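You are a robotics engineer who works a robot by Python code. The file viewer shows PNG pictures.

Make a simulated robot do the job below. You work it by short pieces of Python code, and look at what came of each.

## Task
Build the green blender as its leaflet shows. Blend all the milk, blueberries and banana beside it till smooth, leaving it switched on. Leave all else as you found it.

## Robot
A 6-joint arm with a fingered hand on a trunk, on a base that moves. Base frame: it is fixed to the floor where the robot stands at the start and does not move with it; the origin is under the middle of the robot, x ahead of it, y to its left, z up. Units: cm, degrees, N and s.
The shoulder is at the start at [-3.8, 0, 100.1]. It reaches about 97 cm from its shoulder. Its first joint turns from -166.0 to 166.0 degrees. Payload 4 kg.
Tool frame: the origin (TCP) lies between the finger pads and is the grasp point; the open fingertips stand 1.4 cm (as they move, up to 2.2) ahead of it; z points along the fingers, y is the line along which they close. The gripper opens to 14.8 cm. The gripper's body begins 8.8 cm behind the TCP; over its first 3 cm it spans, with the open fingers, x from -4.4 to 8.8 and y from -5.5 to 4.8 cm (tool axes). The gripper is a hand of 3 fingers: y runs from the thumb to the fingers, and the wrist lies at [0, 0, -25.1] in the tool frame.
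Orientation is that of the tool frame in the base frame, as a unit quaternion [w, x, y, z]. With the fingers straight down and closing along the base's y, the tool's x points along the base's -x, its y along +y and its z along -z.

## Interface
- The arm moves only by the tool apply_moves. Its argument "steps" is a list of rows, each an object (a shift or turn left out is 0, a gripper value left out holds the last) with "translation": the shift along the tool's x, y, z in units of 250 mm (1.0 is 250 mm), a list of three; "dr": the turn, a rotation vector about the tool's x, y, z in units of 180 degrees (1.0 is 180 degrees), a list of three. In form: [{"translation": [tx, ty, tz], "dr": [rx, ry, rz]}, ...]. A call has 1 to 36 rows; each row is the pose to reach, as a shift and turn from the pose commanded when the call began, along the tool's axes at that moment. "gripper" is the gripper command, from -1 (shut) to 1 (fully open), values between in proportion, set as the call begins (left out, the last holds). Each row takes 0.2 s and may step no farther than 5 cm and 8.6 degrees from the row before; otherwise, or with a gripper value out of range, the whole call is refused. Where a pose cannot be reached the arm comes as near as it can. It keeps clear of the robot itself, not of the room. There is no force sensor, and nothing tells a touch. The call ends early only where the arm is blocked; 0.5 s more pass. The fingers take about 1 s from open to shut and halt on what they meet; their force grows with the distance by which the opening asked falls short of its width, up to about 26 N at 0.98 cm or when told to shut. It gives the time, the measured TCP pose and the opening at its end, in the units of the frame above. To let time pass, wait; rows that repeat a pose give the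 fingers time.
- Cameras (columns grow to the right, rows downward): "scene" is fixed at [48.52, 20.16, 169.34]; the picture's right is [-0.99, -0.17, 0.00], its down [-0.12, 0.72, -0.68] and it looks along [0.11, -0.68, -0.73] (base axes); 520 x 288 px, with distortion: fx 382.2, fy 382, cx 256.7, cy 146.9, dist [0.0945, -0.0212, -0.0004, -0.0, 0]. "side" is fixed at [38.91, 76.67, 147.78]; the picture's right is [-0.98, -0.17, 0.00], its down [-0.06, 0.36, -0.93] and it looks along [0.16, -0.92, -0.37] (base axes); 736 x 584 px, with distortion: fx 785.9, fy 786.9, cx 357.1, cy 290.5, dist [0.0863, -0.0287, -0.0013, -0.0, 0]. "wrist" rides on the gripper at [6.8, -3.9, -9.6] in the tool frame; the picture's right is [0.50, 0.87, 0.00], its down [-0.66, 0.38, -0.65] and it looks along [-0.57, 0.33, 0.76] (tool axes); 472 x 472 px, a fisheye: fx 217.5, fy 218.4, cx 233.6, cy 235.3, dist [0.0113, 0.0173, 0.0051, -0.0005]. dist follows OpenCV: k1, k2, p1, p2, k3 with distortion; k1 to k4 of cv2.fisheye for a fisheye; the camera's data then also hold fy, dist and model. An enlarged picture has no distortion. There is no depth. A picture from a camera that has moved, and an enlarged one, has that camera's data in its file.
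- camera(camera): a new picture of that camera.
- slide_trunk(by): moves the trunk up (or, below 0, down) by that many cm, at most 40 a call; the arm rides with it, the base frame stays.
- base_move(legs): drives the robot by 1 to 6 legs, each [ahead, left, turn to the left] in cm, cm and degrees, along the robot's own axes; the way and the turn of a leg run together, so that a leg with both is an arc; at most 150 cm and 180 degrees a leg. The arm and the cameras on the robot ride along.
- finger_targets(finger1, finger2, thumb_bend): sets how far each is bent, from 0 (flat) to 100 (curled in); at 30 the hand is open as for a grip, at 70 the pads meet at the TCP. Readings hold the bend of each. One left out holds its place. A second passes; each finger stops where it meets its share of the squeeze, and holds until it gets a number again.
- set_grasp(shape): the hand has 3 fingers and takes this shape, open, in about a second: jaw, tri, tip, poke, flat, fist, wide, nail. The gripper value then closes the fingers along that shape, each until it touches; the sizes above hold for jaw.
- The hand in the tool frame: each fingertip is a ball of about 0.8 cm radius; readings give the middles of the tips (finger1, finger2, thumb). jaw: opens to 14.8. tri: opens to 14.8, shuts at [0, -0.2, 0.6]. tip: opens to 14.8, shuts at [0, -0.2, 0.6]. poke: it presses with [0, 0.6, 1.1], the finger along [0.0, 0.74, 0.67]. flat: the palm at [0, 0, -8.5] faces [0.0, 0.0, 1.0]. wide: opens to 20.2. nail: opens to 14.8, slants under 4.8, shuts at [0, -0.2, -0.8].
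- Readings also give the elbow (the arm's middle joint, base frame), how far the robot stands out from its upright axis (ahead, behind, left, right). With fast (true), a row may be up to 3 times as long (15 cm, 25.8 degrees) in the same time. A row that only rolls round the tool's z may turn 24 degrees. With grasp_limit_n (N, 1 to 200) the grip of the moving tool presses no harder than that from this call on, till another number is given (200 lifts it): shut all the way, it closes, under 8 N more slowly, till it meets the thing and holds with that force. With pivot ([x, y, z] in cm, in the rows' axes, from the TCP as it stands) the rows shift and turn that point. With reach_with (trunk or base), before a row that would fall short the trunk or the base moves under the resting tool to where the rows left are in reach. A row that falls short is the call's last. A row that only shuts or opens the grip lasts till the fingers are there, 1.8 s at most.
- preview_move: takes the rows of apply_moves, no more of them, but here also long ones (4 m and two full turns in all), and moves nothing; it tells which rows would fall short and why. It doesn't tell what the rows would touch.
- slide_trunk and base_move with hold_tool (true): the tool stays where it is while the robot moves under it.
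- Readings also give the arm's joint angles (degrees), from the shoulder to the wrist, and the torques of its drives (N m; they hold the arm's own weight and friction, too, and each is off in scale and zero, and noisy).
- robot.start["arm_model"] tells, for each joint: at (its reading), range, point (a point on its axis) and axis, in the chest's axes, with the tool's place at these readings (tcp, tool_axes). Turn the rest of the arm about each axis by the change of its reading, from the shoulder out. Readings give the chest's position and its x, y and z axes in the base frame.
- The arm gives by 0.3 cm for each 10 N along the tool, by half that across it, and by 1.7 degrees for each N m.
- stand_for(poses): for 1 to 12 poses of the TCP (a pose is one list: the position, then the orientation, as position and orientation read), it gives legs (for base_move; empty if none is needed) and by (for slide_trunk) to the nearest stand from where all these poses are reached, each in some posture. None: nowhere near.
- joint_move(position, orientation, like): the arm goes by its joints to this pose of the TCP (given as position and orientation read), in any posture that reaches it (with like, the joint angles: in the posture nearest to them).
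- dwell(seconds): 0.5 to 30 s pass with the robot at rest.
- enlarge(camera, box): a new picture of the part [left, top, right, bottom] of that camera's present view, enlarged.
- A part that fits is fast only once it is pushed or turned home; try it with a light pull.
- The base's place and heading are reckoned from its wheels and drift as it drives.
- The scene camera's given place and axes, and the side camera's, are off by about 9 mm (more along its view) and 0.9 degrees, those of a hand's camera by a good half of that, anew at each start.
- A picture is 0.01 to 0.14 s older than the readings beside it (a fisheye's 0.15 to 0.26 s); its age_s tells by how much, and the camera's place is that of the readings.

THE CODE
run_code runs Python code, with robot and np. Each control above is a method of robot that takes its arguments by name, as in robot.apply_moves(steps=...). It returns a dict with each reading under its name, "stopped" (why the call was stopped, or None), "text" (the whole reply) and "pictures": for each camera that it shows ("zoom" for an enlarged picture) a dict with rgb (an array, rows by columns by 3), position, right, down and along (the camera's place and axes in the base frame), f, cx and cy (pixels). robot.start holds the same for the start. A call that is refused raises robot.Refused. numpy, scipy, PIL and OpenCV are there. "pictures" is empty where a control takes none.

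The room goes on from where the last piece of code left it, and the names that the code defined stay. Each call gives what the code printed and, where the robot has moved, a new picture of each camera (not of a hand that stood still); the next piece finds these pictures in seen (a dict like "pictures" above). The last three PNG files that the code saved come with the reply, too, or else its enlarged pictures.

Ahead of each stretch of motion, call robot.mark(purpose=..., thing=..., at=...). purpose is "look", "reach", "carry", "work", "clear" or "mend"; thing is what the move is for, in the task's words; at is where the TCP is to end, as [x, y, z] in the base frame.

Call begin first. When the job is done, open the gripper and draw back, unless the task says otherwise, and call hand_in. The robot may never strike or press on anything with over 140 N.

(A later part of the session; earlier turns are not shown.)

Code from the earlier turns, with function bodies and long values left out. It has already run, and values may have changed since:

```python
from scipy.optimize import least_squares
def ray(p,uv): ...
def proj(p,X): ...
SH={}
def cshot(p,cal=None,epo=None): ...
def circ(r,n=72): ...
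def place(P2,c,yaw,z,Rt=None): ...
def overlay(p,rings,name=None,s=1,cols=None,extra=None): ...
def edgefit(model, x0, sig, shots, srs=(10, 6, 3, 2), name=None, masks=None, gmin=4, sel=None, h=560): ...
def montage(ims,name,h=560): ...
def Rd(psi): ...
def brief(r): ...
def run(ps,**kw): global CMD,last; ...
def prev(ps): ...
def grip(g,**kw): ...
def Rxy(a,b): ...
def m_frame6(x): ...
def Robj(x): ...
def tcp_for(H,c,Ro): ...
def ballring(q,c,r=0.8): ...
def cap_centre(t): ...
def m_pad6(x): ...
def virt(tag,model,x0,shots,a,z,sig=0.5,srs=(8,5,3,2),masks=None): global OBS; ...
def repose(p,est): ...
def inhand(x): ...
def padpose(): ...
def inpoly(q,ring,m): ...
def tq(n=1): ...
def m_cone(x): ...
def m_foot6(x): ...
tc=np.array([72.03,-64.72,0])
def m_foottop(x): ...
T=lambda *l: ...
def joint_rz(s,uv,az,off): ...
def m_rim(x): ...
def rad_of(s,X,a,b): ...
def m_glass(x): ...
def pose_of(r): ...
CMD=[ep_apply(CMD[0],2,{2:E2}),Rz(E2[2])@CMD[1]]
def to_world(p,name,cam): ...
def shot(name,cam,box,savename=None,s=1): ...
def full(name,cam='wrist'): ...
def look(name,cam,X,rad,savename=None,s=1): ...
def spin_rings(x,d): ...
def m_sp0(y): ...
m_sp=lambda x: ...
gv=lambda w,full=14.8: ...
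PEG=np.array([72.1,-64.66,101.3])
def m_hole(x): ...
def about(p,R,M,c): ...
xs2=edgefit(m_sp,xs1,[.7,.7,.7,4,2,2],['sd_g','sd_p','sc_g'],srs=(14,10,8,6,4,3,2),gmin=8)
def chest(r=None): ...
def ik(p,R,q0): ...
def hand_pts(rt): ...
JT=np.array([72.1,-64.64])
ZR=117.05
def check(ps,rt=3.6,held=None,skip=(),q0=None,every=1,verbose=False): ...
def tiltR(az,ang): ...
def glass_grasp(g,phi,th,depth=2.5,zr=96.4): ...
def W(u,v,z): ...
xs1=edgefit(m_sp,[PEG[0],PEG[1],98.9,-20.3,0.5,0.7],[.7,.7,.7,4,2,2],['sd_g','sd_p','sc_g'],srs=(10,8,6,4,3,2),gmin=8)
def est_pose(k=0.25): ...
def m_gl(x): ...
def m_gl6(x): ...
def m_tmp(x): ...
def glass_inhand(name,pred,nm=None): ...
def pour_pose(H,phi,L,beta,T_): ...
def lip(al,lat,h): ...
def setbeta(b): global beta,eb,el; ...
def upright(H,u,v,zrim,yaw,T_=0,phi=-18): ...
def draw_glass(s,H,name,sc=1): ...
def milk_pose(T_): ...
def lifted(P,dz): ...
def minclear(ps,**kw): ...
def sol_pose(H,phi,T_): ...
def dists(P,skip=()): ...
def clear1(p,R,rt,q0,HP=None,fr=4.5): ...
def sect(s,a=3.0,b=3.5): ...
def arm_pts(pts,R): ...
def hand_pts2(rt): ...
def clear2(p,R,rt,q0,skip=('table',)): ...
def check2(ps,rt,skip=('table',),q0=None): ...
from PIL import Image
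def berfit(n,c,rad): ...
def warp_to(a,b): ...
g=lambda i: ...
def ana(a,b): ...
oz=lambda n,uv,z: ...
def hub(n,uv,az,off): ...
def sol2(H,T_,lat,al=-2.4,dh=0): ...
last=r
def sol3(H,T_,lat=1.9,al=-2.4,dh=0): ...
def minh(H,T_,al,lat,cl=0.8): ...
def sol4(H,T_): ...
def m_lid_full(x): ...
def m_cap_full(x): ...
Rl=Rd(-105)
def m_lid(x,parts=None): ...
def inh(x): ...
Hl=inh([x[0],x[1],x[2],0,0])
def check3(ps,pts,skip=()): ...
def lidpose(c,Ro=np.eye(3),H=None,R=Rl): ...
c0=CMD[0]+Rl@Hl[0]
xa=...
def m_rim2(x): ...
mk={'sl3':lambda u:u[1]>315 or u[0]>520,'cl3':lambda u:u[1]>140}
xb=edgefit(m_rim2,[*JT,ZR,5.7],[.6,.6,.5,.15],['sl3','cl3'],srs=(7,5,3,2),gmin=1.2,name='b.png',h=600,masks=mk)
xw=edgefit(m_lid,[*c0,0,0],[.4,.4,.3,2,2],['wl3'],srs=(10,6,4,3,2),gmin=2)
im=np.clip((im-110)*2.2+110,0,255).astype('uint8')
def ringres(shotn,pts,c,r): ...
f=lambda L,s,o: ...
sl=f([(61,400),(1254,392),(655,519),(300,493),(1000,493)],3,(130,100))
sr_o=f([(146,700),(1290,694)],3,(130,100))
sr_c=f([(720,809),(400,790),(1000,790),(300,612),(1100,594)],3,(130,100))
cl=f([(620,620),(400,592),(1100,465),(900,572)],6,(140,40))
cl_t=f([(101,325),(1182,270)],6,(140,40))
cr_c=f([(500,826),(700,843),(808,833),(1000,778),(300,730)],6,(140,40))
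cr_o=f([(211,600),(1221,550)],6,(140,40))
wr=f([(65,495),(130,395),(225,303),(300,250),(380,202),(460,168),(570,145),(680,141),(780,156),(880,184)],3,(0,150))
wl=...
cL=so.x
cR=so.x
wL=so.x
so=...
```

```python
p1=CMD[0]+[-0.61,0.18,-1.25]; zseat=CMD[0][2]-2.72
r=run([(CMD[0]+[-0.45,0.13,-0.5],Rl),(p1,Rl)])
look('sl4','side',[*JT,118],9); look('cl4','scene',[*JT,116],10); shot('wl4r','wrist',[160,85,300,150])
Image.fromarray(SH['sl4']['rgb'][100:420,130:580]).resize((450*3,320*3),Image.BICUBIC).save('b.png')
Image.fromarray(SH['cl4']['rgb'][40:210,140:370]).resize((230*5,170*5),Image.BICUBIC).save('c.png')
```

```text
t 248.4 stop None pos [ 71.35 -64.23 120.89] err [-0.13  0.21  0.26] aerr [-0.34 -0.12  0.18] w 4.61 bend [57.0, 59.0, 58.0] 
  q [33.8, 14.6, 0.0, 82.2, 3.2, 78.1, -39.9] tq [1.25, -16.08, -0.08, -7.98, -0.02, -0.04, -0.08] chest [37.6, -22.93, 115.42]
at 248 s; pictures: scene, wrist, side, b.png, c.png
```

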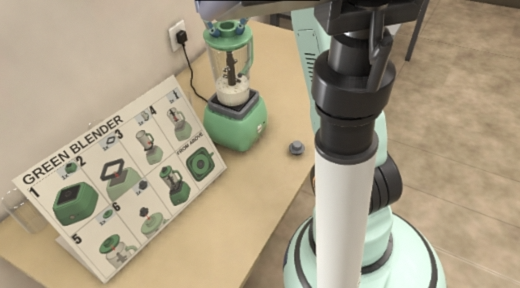

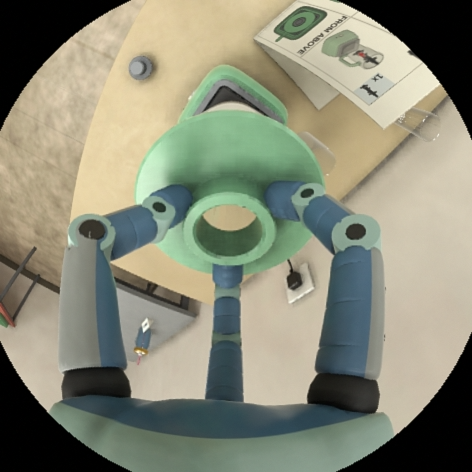

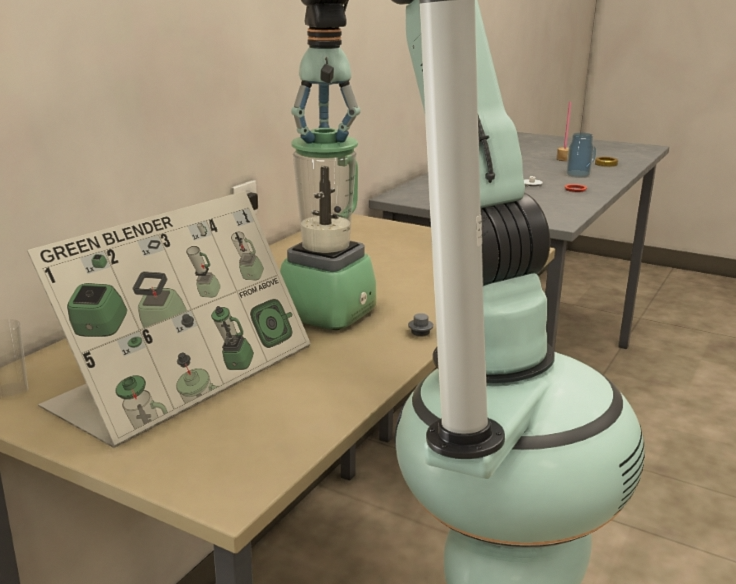

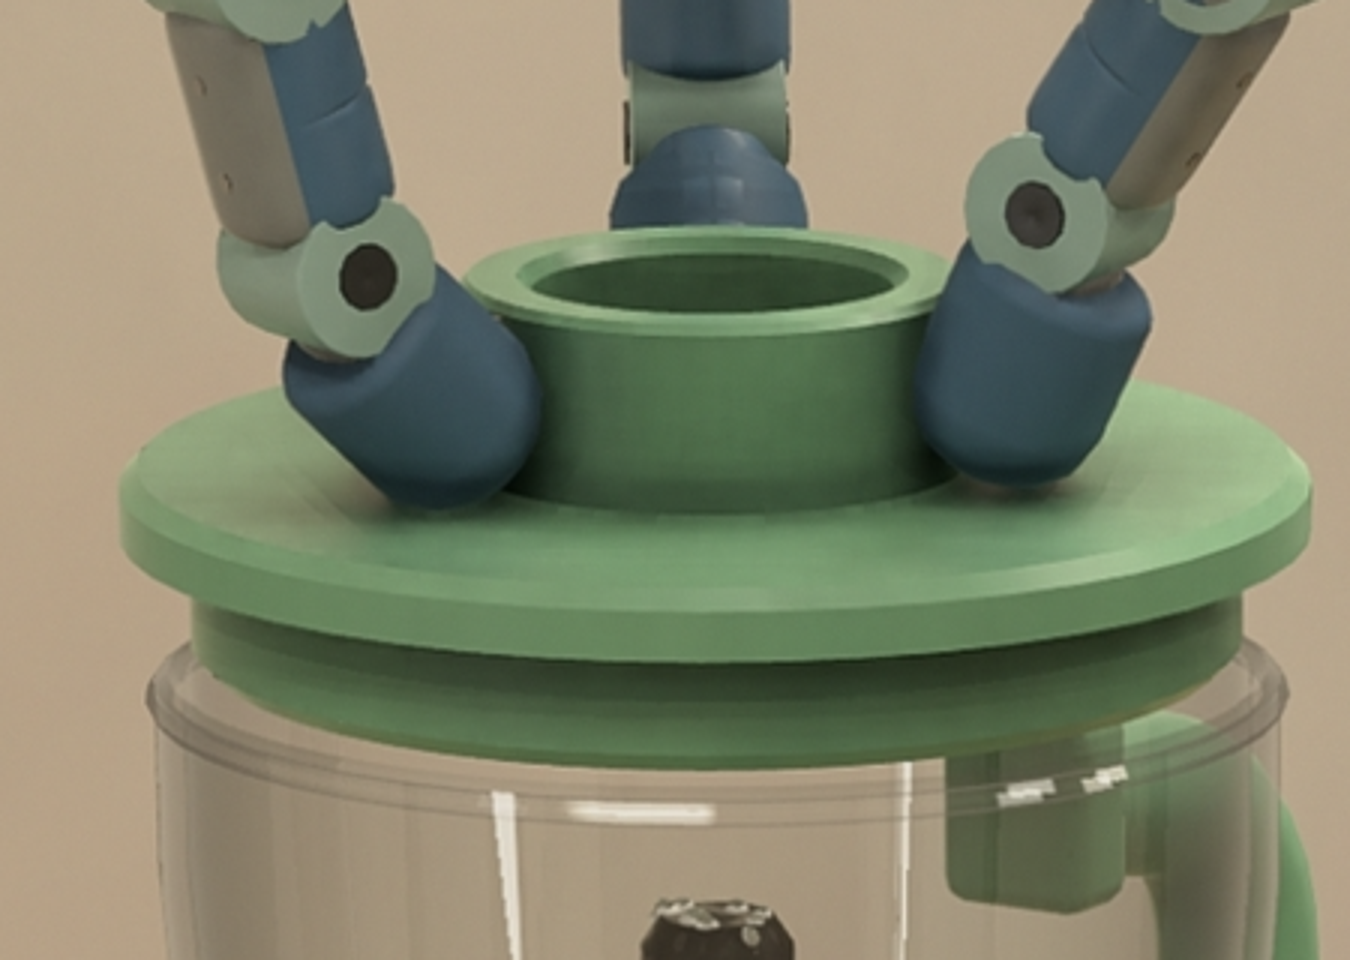

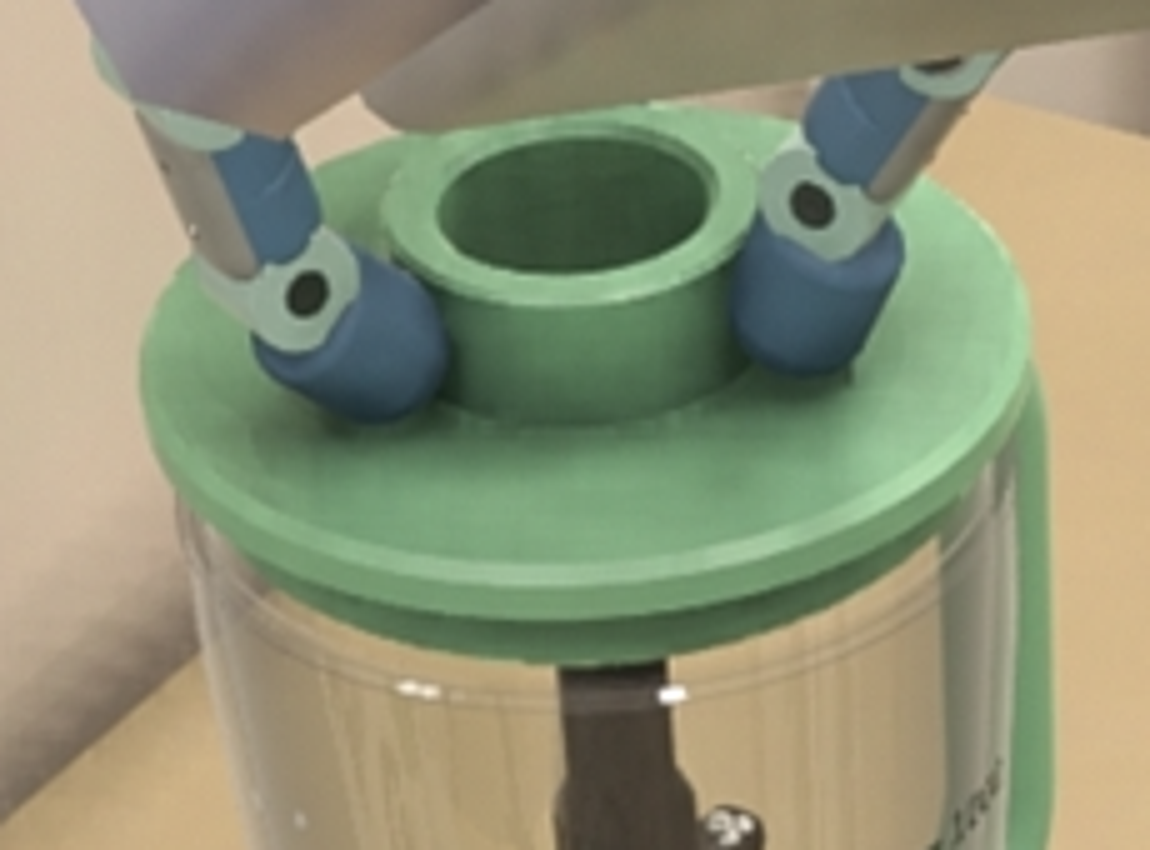

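```python
p1=CMD[0].copy()
robot.mark(purpose='work',thing='lid',at=[round(p1[0],1),round(p1[1],1),118.8])
r=run([(np.r_[p1[:2],z],Rl) for z in (120.3,119.9,119.55,119.25)])
look('sl5','side',[*JT,118],9)
if last['joint torques'][1]<-12.5:
    r=run([(np.r_[p1[:2],z],Rl) for z in (119.0,118.75)])
look('sl6','side',[*JT,118],9)
montage([SH[n]['rgb'][100:420,130:580] for n in('sl5','sl6')],'a.png',h=550)
```

```text
t 249.5 stop None pos [ 71.36 -64.27 119.61] err [-0.12  0.17  0.36] aerr [-0.34 -0.12  0.18] w 4.61 bend [57.0, 59.0, 58.0] 
  q [33.8, 14.9, 0.0, 84.0, 3.2, 76.0, -40.0] tq [0.42, -15.64, -0.06, -6.76, 0.07, 0.74, 0.0] chest [37.6, -22.95, 115.42]
t 250.4 stop None pos [ 71.34 -64.25 119.45] err [-0.14  0.19  0.7 ] aerr [-0.52 -0.26  0.18] w 4.62 bend [57.0, 59.0, 58.0] 
  q [33.8, 14.9, 0.0, 84.2, 3.2, 75.6, -40.0] tq [-0.12, -10.32, 0.03, -3.13, 0.15, 0.9, -0.06] chest [37.59, -22.94, 115.43]
at 251 s; pictures: scene, wrist, side, a.png
```

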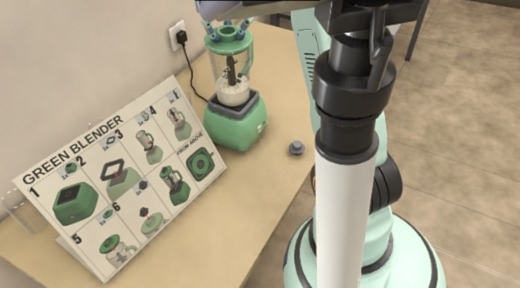

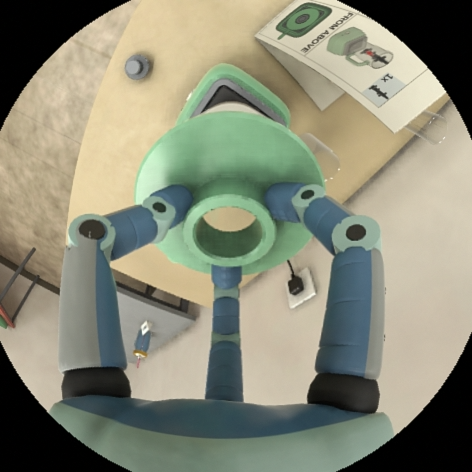

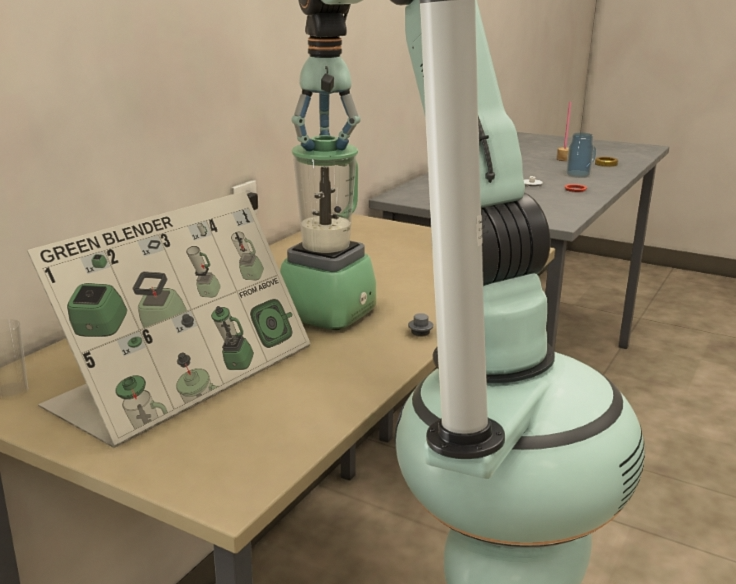

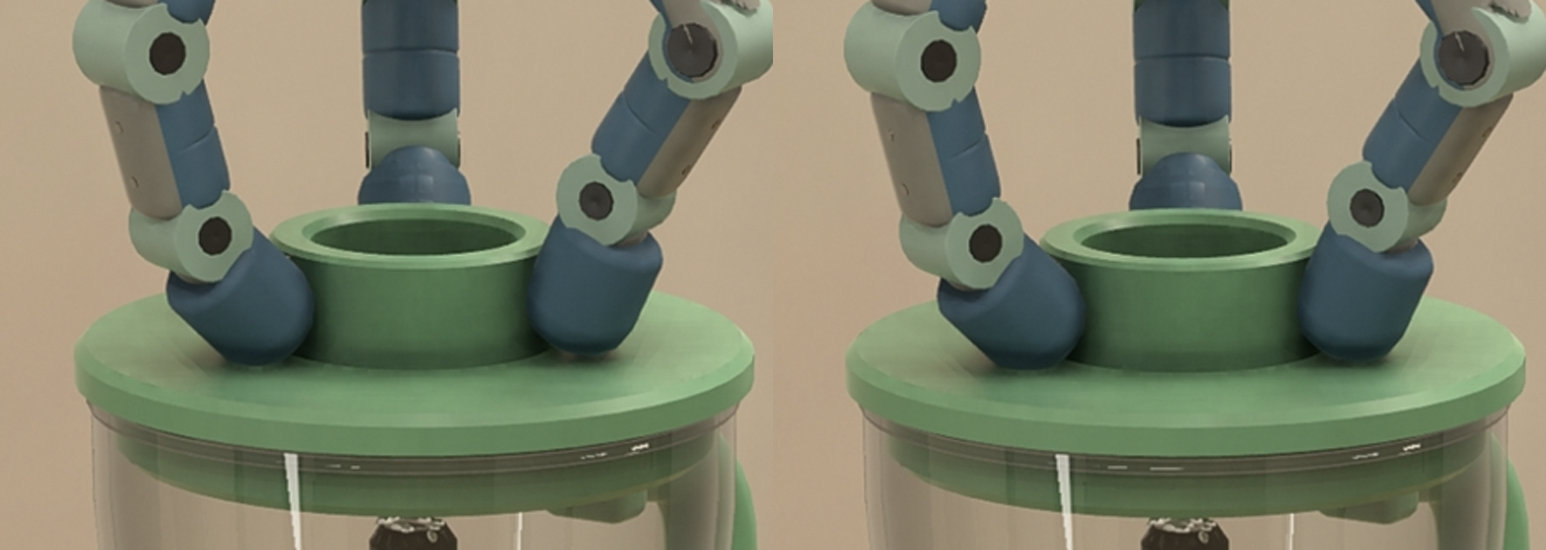

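```python
look('sj0','side',[*JT,108],13)
r=run([(np.r_[p1[:2],z],Rl) for z in (118.5,118.3,118.3)])
look('sl7','side',[*JT,118],9)
r=run([(np.r_[p1[:2],z],Rl) for z in (118.8,119.25,119.5)])
look('sl8','side',[*JT,118],9); look('sj1','side',[*JT,108],13)
montage([SH[n]['rgb'][100:420,130:580] for n in('sl7','sl8')],'a.png',h=550)
montage([ana(SH['sj0']['rgb'],SH['sj1']['rgb'])],'b.png',h=900)
```

```text
t 252.3 stop None pos [ 71.27 -64.26 119.29] err [-0.21  0.18  0.99] aerr [-0.45 -0.35  0.01] w 4.64 bend [57.0, 58.0, 58.0] 
  q [33.9, 14.9, 0.0, 84.4, 3.4, 75.4, -40.2] tq [0.94, -6.35, -0.05, -0.16, -0.16, 1.38, -0.05] chest [37.58, -22.9, 115.43]
t 253.2 stop None pos [ 71.2  -64.21 119.3 ] err [-0.28  0.23 -0.2 ] aerr [-0.16  0.02  0.11] w 4.59 bend [57.0, 58.0, 58.0] 
  q [33.9, 14.8, 0.0, 84.1, 3.3, 76.0, -40.1] tq [0.64, -20.23, -0.07, -10.53, -0.05, 0.04, 0.0] chest [37.61, -22.95, 115.4]
at 253 s; pictures: scene, wrist, side, a.png, b.png
```

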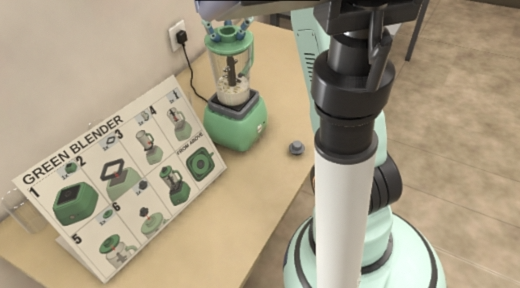

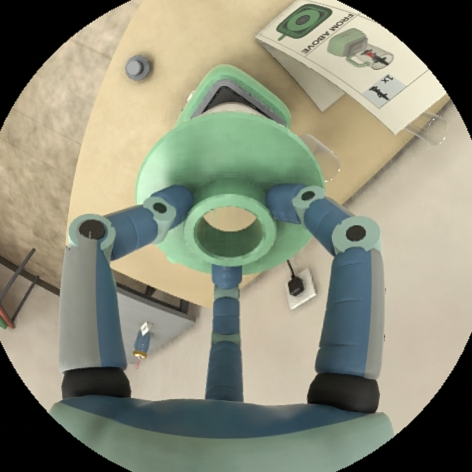

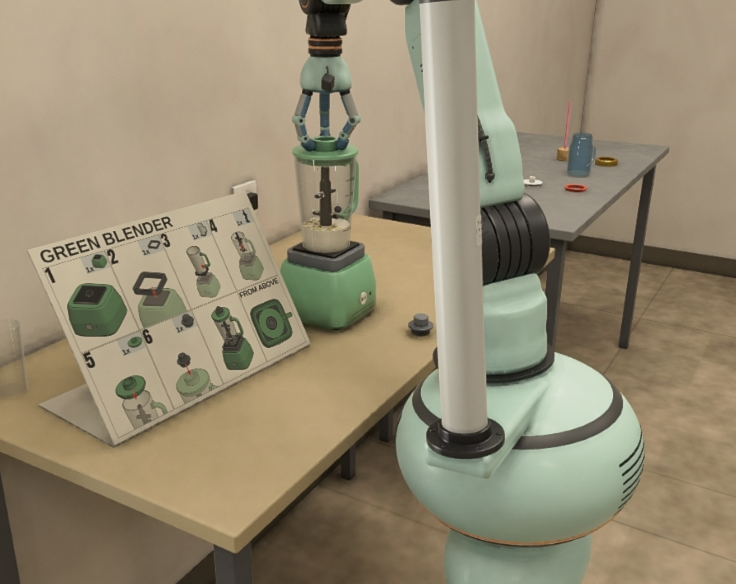

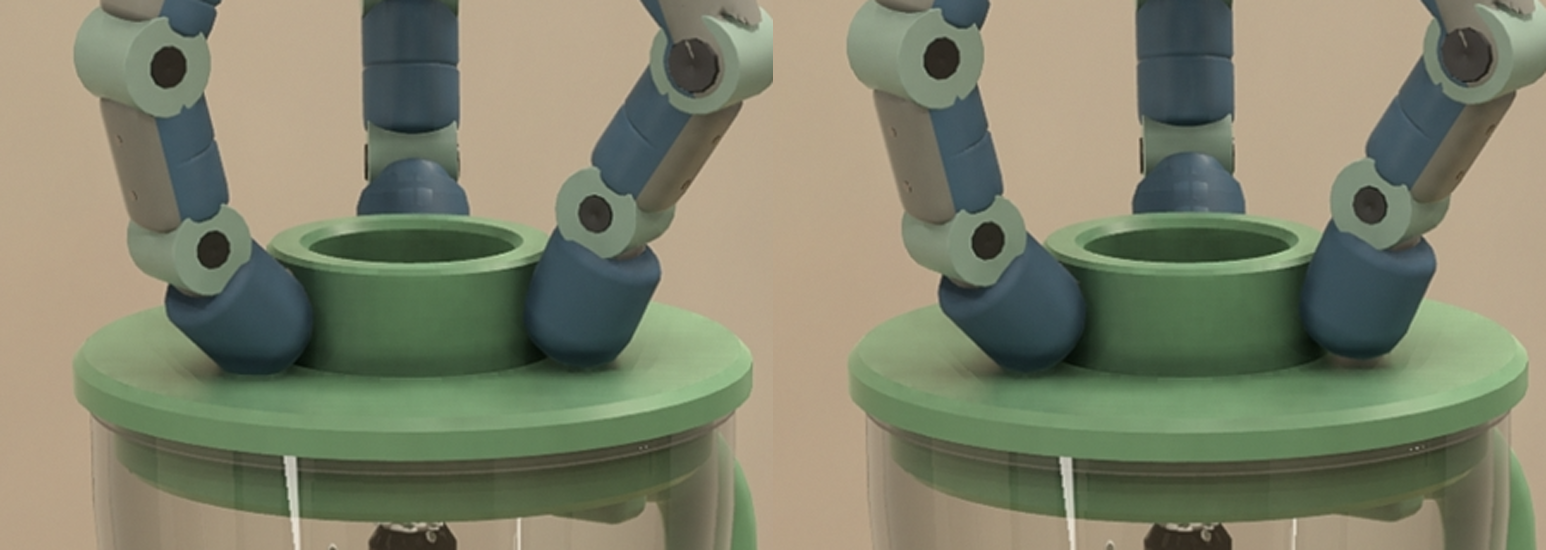

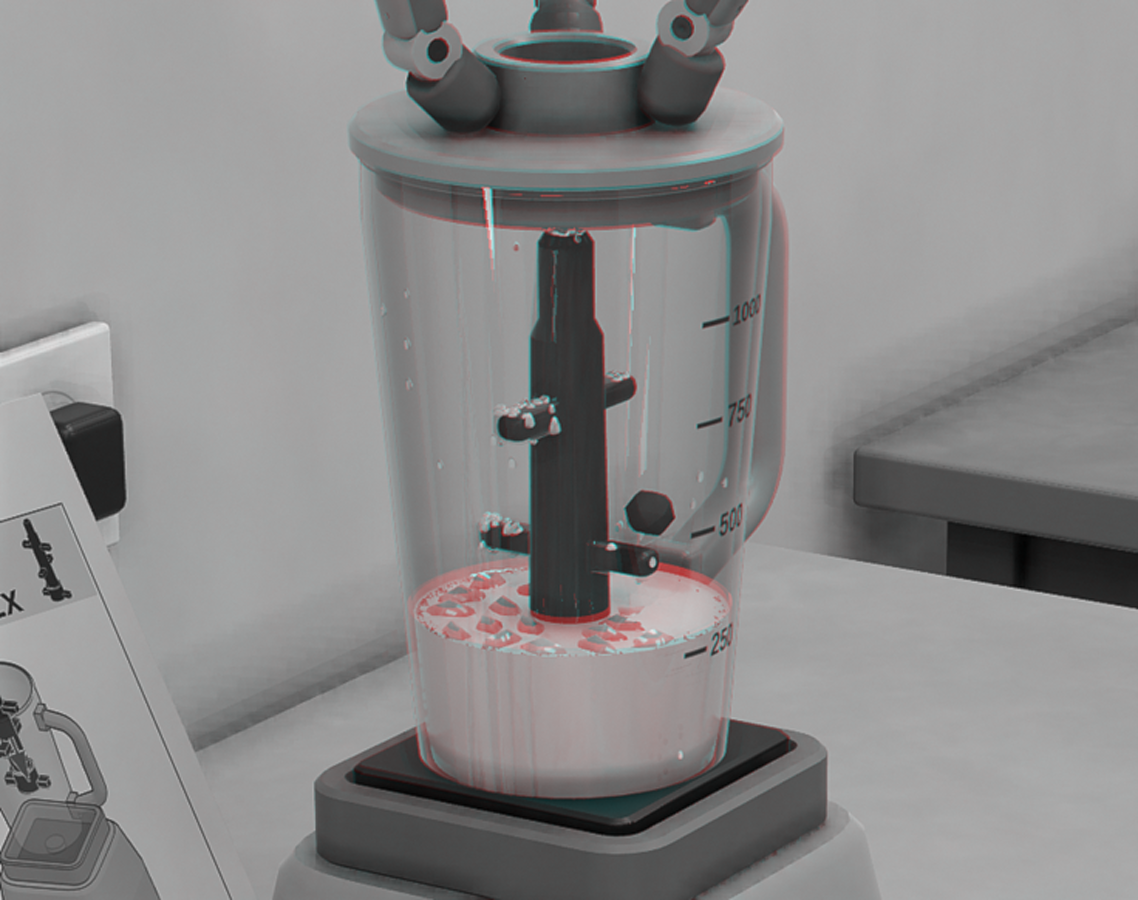

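```python
r=run([(np.r_[p1[:2],119.05],Rl)])
import linecache
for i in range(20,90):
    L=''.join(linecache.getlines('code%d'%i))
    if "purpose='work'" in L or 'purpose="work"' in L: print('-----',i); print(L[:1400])
```

```text
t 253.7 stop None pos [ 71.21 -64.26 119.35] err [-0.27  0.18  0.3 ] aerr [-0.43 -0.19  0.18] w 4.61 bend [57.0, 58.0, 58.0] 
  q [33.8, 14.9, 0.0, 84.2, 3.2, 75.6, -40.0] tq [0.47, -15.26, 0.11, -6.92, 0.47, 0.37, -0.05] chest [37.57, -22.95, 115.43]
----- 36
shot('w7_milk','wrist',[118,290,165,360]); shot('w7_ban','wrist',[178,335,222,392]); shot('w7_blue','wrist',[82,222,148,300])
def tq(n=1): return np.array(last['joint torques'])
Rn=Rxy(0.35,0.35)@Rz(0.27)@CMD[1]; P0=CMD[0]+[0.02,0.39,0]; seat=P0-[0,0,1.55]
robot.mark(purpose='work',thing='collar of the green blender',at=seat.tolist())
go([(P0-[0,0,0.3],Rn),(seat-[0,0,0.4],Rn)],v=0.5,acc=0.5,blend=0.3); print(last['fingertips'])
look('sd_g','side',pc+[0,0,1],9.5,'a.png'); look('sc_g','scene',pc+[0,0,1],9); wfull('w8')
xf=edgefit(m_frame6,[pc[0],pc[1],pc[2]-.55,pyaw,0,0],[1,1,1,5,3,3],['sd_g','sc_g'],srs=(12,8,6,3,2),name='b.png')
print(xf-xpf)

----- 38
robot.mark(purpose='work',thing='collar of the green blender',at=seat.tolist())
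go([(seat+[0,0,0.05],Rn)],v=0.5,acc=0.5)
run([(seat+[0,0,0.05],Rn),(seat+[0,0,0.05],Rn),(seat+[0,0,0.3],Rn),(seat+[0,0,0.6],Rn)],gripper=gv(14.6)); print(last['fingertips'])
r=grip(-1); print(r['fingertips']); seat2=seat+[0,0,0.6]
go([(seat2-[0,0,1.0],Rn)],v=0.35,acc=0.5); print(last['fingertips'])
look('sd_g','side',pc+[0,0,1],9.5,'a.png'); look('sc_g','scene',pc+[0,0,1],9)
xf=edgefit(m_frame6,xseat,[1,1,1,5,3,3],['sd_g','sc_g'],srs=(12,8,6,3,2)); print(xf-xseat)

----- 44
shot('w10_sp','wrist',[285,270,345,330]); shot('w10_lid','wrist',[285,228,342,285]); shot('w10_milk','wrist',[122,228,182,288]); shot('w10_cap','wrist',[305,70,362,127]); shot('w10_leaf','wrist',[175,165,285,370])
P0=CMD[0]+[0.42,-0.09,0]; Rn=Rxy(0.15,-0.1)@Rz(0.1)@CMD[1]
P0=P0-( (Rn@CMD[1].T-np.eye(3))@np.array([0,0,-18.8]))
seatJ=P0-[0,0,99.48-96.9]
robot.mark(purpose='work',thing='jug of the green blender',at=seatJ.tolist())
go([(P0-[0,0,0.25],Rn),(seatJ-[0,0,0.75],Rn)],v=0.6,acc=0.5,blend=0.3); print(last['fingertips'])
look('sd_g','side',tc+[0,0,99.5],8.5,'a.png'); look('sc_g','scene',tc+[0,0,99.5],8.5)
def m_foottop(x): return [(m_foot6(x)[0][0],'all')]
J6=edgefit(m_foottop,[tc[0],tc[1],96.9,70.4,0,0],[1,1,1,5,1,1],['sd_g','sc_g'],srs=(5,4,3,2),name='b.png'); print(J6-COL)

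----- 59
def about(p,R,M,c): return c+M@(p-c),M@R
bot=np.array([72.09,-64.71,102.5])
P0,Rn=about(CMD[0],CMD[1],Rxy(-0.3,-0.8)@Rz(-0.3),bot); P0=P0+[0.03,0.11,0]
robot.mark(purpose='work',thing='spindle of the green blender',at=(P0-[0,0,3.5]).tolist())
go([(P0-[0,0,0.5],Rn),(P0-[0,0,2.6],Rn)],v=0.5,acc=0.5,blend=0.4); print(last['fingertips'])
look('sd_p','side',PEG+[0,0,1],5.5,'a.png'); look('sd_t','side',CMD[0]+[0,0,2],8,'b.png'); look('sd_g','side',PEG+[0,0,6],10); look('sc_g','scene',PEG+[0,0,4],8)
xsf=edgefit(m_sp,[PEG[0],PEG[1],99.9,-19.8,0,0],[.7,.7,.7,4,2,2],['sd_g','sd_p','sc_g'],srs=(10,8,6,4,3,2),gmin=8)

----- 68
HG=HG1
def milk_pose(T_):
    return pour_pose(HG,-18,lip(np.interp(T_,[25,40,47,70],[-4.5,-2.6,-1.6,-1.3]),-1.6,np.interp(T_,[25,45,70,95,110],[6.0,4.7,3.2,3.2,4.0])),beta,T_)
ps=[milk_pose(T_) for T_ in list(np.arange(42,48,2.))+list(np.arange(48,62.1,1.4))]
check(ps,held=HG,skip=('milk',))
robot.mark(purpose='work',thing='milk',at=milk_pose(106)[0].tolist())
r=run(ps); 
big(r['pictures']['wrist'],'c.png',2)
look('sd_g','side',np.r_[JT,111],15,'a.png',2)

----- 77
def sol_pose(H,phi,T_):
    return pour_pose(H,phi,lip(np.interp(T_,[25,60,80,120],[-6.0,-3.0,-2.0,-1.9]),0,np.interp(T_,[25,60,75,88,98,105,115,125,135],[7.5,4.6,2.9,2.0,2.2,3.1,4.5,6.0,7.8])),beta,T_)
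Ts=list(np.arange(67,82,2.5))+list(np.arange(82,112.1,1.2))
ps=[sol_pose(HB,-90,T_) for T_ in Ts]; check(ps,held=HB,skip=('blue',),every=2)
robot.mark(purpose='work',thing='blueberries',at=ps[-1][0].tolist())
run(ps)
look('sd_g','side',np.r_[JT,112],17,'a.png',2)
at 254 s; pictures: scene, wrist, side
```

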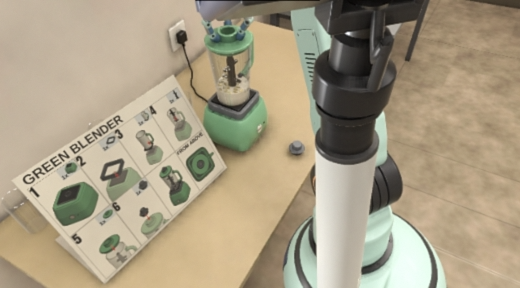

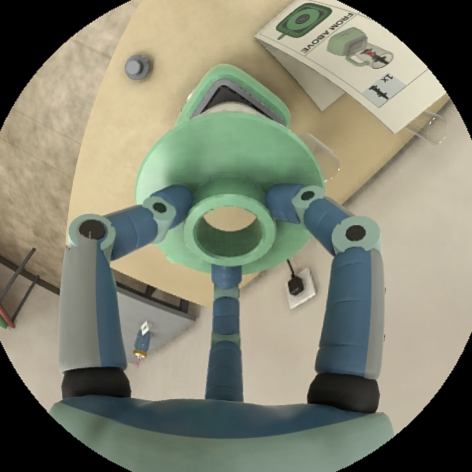

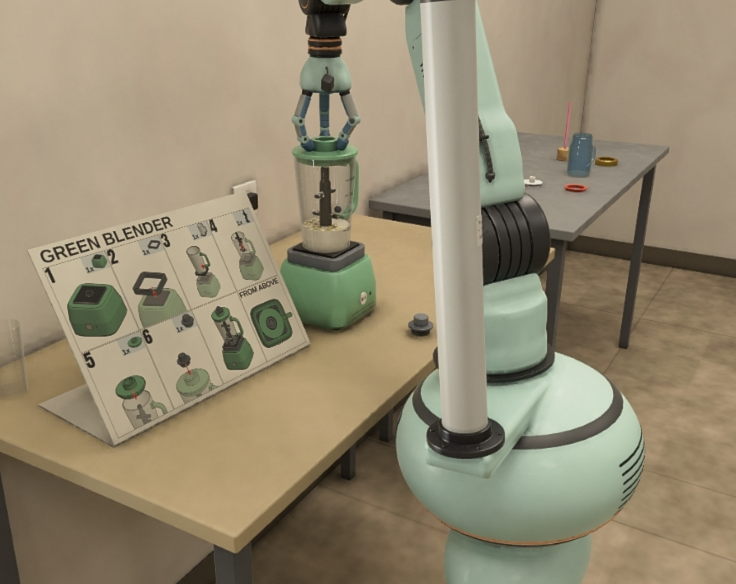

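```python
look('s_col','side',tc+[0,0,96],9,'a.png')
montage([SH['sd_p']['rgb']],'b.png',h=700)
shot('s_leafR','side',[165,205,315,385])
montage([SH['s_leafR']['rgb']],'c.png',h=1100)
print([k for k in SH])
```

```text
['w1_base', 'w1_leaf', 'w1_jug', 'w1_frame', 'w1_cap', 'w1_lid', 'sd_leaf', 'sc_leaf', 'sc_leafA', 'sc_leafB', 'side_base', 'side_frame', 'side_jugfoot', 'scene_base', 'scene_frame', 'scene_jugfoot', 'scene_jug', 'side_hand1', 'w1_sock', 'sd_far', 'sc_far', 'w1_far', 'w0', 'ws', 'w1', 'sd0', 'sc0', 'side_hand', 'w2', 'w2_frame', 'w2_leaf', 'w2_lid', 'sd_h2', 'sc_h2', 'sd_g', 'sc_g', 'w3', 'w4', 'w4_base', 'w4_milk', 'w4_blue', 'w4_frame', 'sd_f2', 'sc_f2', 'w5', 'w6', 'w7', 'w7_in', 'w7_gl', 'w7_cap', 'w7_milk', 'w7_ban', 'w7_blue', 'w8', 'sd_jugtop', 'sc_jugtop', 'w9', 'w9_foot', 'w9_milk', 'w9_cap', 'sd_t', 'w10', 'w10_f', 'w10_sp', 'w10_lid', 'w10_milk', 'w10_cap', 'w10_leaf', 't1', 'sd_sp', 'sc_sp', 'w11', 'sd_ban', 'sc_ban', 'sc_blue', 'sc_milk', 'sdx', 'w12', 'w12_leaf', 'w12_sp', 'w12_lid', 'sd_h12', '_tmp', 'w13', 'w14', 'sd_p', 'w15', 'w15_m', 'w16', 'w16_m', 'w17', 'w18', 'w18f', 'w19', 'w20', 'w21', 'w21_m', 'w22', 'w23', 'w23f', 'w24', 'w25', 'w26', 'w26_b', 'scx', 'sd_a', 'sc_a', 'w27', 'w27_b', 'w28_b', 'wb1', 's_lf', 'c_lf', 'wb1z', 'wb2', 'wb2f', 'wb2z', 'wb3', 'wb4', 'wb4f', 'wb4c', 's_now', 'c_now', 's_lf2', 'c_lf2', 'wn1', 'wn1z', 'wn1f2', 'wn1f1', 'wn2z', 's_lf3', 'wn3z', 'wn4z', 'wn5z', 'wn6z', 'wn7z', 'wn7', 'wn8z', 'sn8', 'cn8', 'wn9z', 'sn9', 'cn9', 'wg1', 'wg1z', 'wg2', 'wm_res', 'wm_res2', 'wg3', 'sg3', 'wg4', 'sg4', 'wg5', 'sg5', 'wg6', 'sdt', 'sct', 'wg7', 's_lid', 'c_lid', 's_cap', 'c_cap', 'wg8', 'wl1', 'wl2', 'sl2', 'wl3', 'sl3', 'cl3', 'wl3f', 'wl3r', 'sl4', 'cl4', 'wl4r', 'sl5', 'sl6', 'sj0', 'sl7', 'sl8', 'sj1', 's_col',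 's_leafR']
at 254 s; pictures: a.png, b.png, c.png
```

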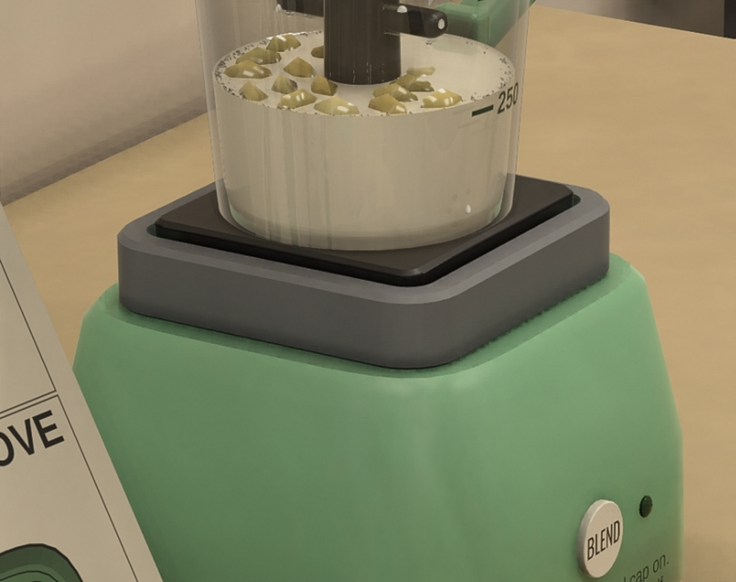

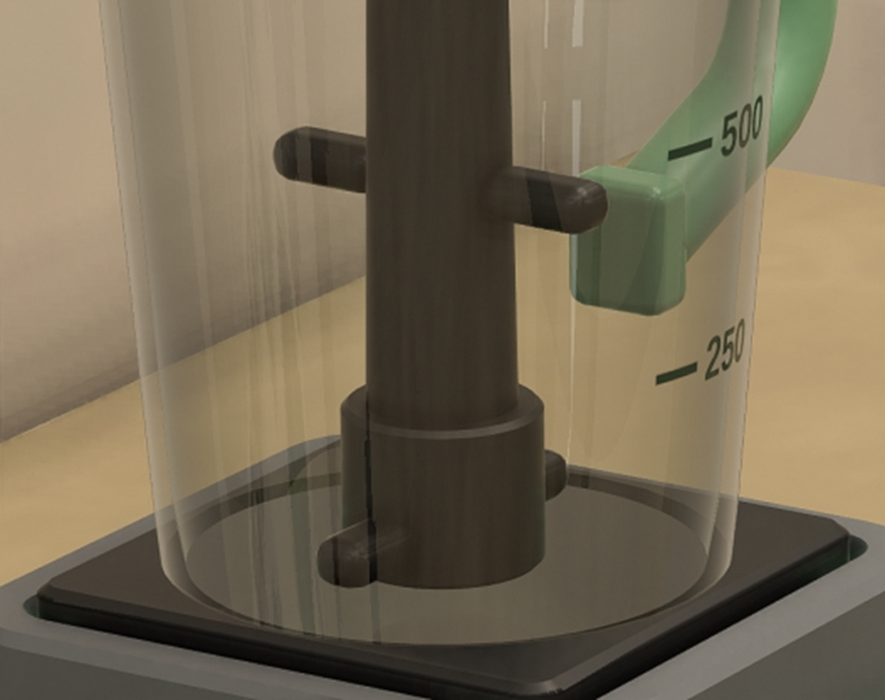

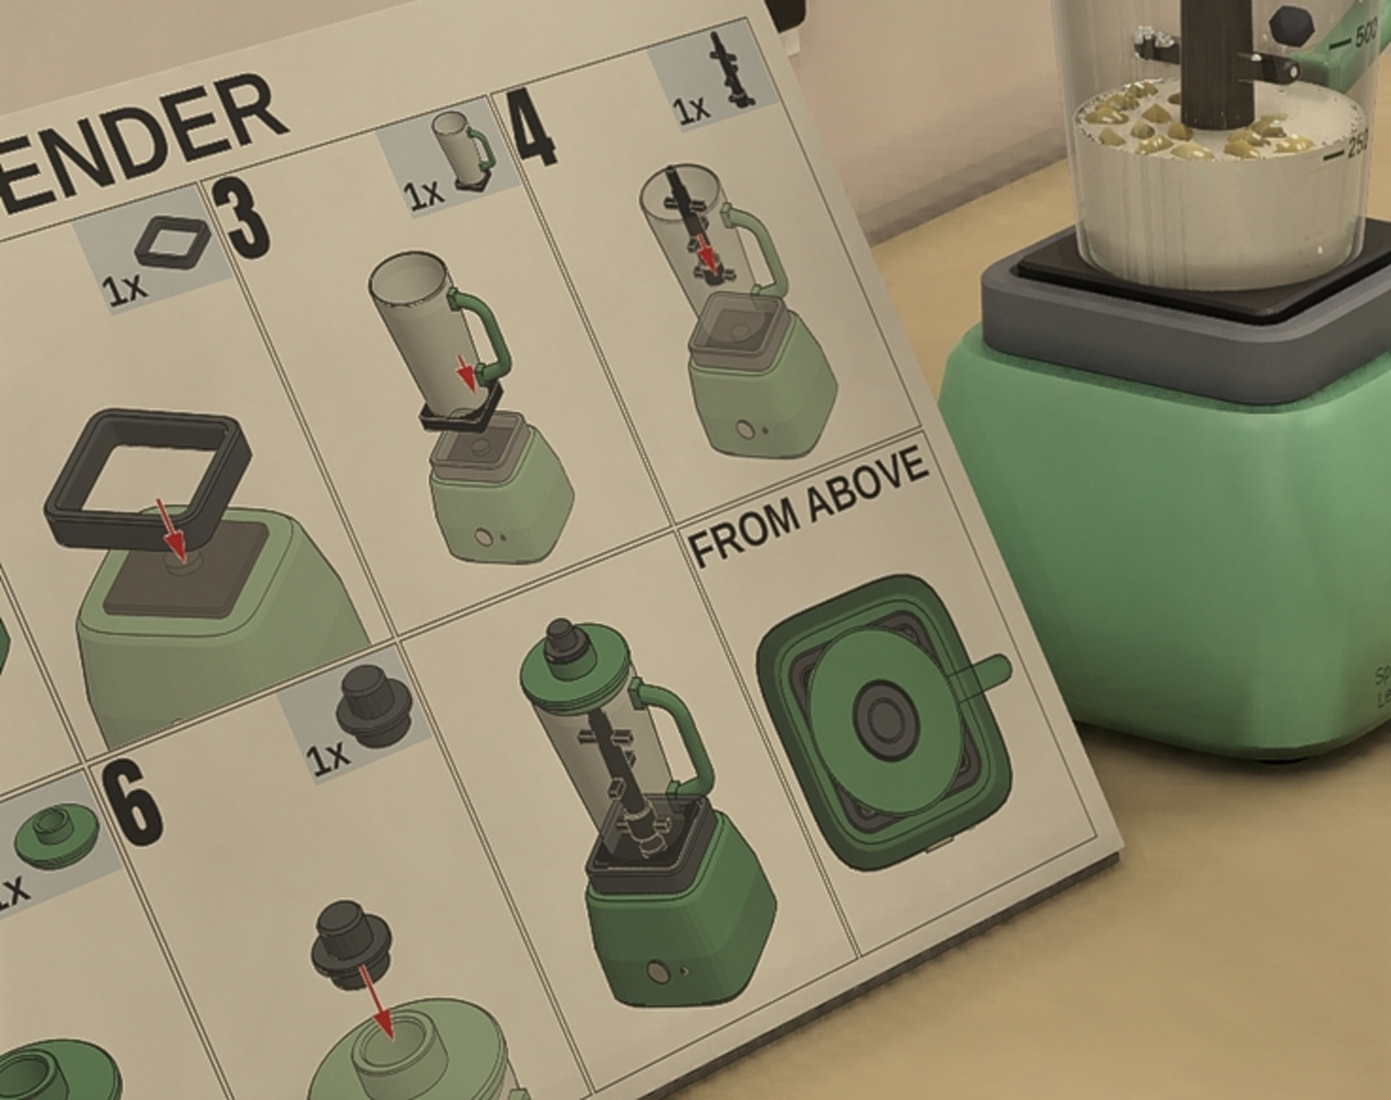

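```python
look('sl9','side',[*JT,118],9)
from scipy.ndimage import gaussian_filter, map_coordinates
def vshift(a,b,box):
    A=gaussian_filter(SH[a]['rgb'].astype(float),(1,1,0)); B=gaussian_filter(SH[b]['rgb'].astype(float),(1,1,0))
    y,x=np.mgrid[box[1]:box[3],box[0]:box[2]]
    def f(d): 
        v=np.stack([map_coordinates(B[...,c],[y+d[1],x+d[0]],order=1) for c in range(3)],-1); e=v-A[y,x]; return (e-e.mean((0,1))).ravel()
    best=min(((np.sum(f([0,dy])**2),dy) for dy in np.arange(-10,10.1,1)))[1]
    return least_squares(f,[0.01,best+0.01],diff_step=None,x_scale=1,method='lm').x
for n in ('sl5','sl6','sl7','sl8'):
    print(n,{k:(vshift('sl9',n,bx)/32.6).round(3).tolist() for k,bx in dict(left=(165,290,200,335),right=(540,285,578,330),front=(330,340,400,368),bossfront=(340,235,400,262),handle=(545,350,590,420),spindle=(340,395,400,440)).items()})
look('s_colL','side',tc+[4.2+3.2,4.0,94.6],2.2); 
q=cshot(SH['s_col']); 
def sub(n,box,name):
    p=SH[n]; F=full('_t','side'); Fq=cshot(F); P=[proj(Fq,(ray(cshot(p),uv)[0]+ray(cshot(p),uv)[1]*150)[None])[0] for uv in ((box[0],box[1]),(box[2],box[3]))]
    return shot(name,'side',[*P[0],*P[1]])
sub('s_col',(90,220,290,380),'s_c1'); sub('s_col',(320,260,520,420),'s_c2'); sub('s_col',(480,180,680,340),'s_c3')
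montage([SH['s_c1']['rgb'],SH['s_c3']['rgb']],'a.png',h=620); montage([SH['s_c2']['rgb']],'b.png',h=700)
```

```text
sl5 {'left': [0.028, -0.188], 'right': [0.043, -0.098], 'front': [0.079, -0.093], 'bossfront': [0.057, -0.133], 'handle': [-0.016, 0.157], 'spindle': [0.006, -0.021]}
sl6 {'left': [0.002, -0.097], 'right': [0.006, -0.07], 'front': [0.001, -0.088], 'bossfront': [0.013, -0.087], 'handle': [-0.038, 0.156], 'spindle': [-0.017, 0.002]}
sl7 {'left': [0.009, -0.009], 'right': [0.004, 0.015], 'front': [0.007, -0.007], 'bossfront': [0.038, 0.002], 'handle': [-0.025, 0.157], 'spindle': [-0.005, 0.003]}
sl8 {'left': [0.044, -0.015], 'right': [0.051, 0.007], 'front': [0.027, 0.008], 'bossfront': [0.053, -0.003], 'handle': [0.037, 0.001], 'spindle': [0.036, -0.007]}
at 254 s; pictures: a.png, b.png
```

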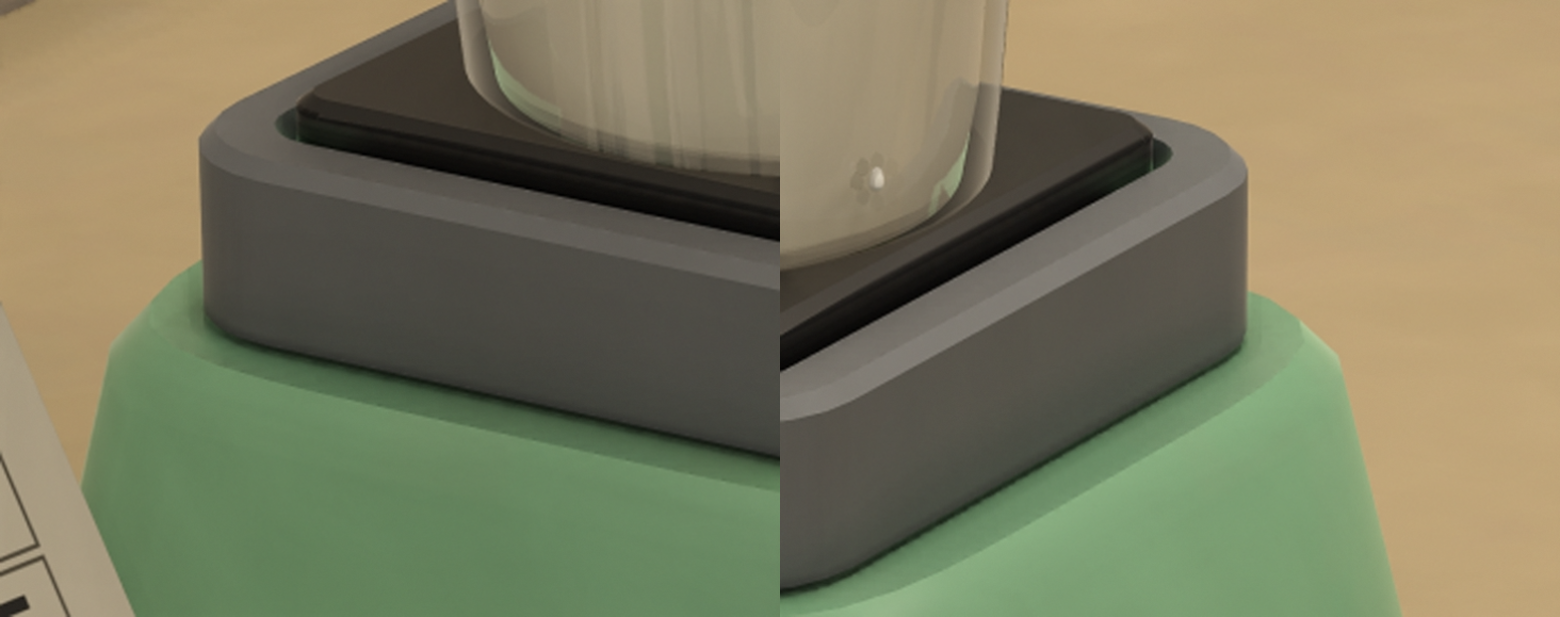

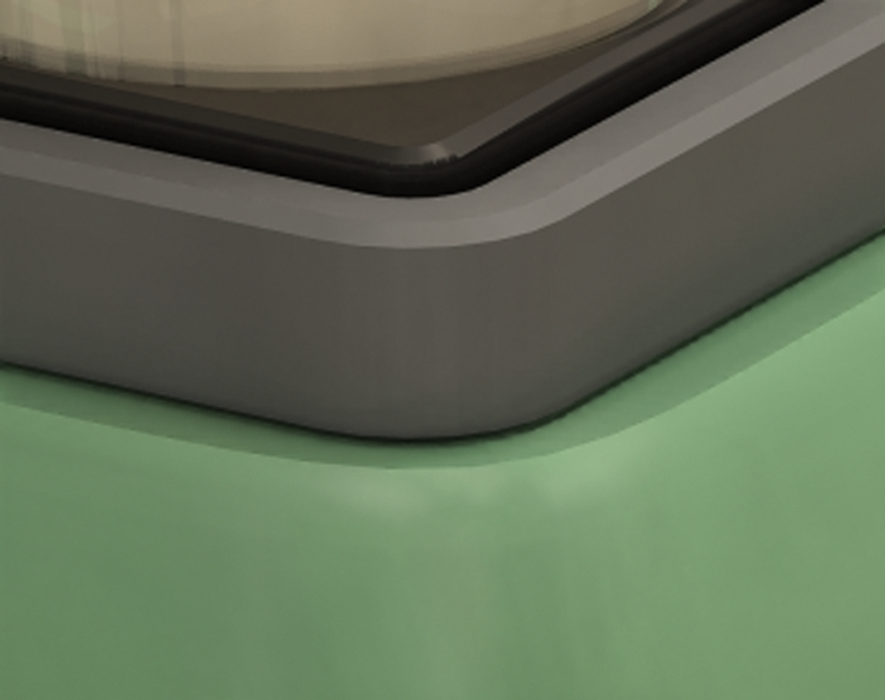

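```python
for n in ('sl3','sl4','sl5','sl6','sl7','sl8'):
    print(n,{k:(vshift('sl9',n,bx)/32.6).round(3).tolist() for k,bx in dict(mark1000=(490,465,560,500),shoulder=(330,480,415,520),blade=(295,540,345,575)).items()})
p=SH['sd_p']; print(p['rgb'].shape,p['f'])
im=p['rgb'][330:570,110:640].astype(float); im=np.clip((im-20)*2.4,0,255).astype('uint8')
Image.fromarray(im).resize((530*3-30,240*3-14),Image.BICUBIC).save('t.png'); Image.fromarray(im[:, :520]).resize((1560,720),Image.BICUBIC).save('a.png')
montage([SH['side_frame']['rgb'],SH['side_jugfoot']['rgb']],'b.png',h=600)
print(PEG,xs1,xs2)
```

```text
sl3 {'mark1000': [-0.036, -0.004], 'shoulder': [-0.038, 0.002], 'blade': [-0.041, -0.019]}
sl4 {'mark1000': [-0.036, -0.004], 'shoulder': [-0.038, 0.003], 'blade': [-0.041, -0.018]}
sl5 {'mark1000': [0.011, 0.006], 'shoulder': [-0.004, -0.004], 'blade': [0.009, -0.021]}
sl6 {'mark1000': [-0.011, 0.01], 'shoulder': [-0.022, 0.013], 'blade': [-0.013, 0.009]}
sl7 {'mark1000': [0.004, 0.004], 'shoulder': [-0.01, 0.008], 'blade': [-0.003, 0.003]}
sl8 {'mark1000': [0.036, 0.01], 'shoulder': [0.029, -0.015], 'blade': [0.028, -0.01]}
(582, 736, 3) 8058.2
[ 72.1  -64.66 101.3 ] [ 72.13 -64.71  98.83 -21.82   0.85   0.49] [ 72.1  -64.59  99.17 -20.83   1.31   1.11]
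at 254 s; pictures: t.png, a.png, b.png
```

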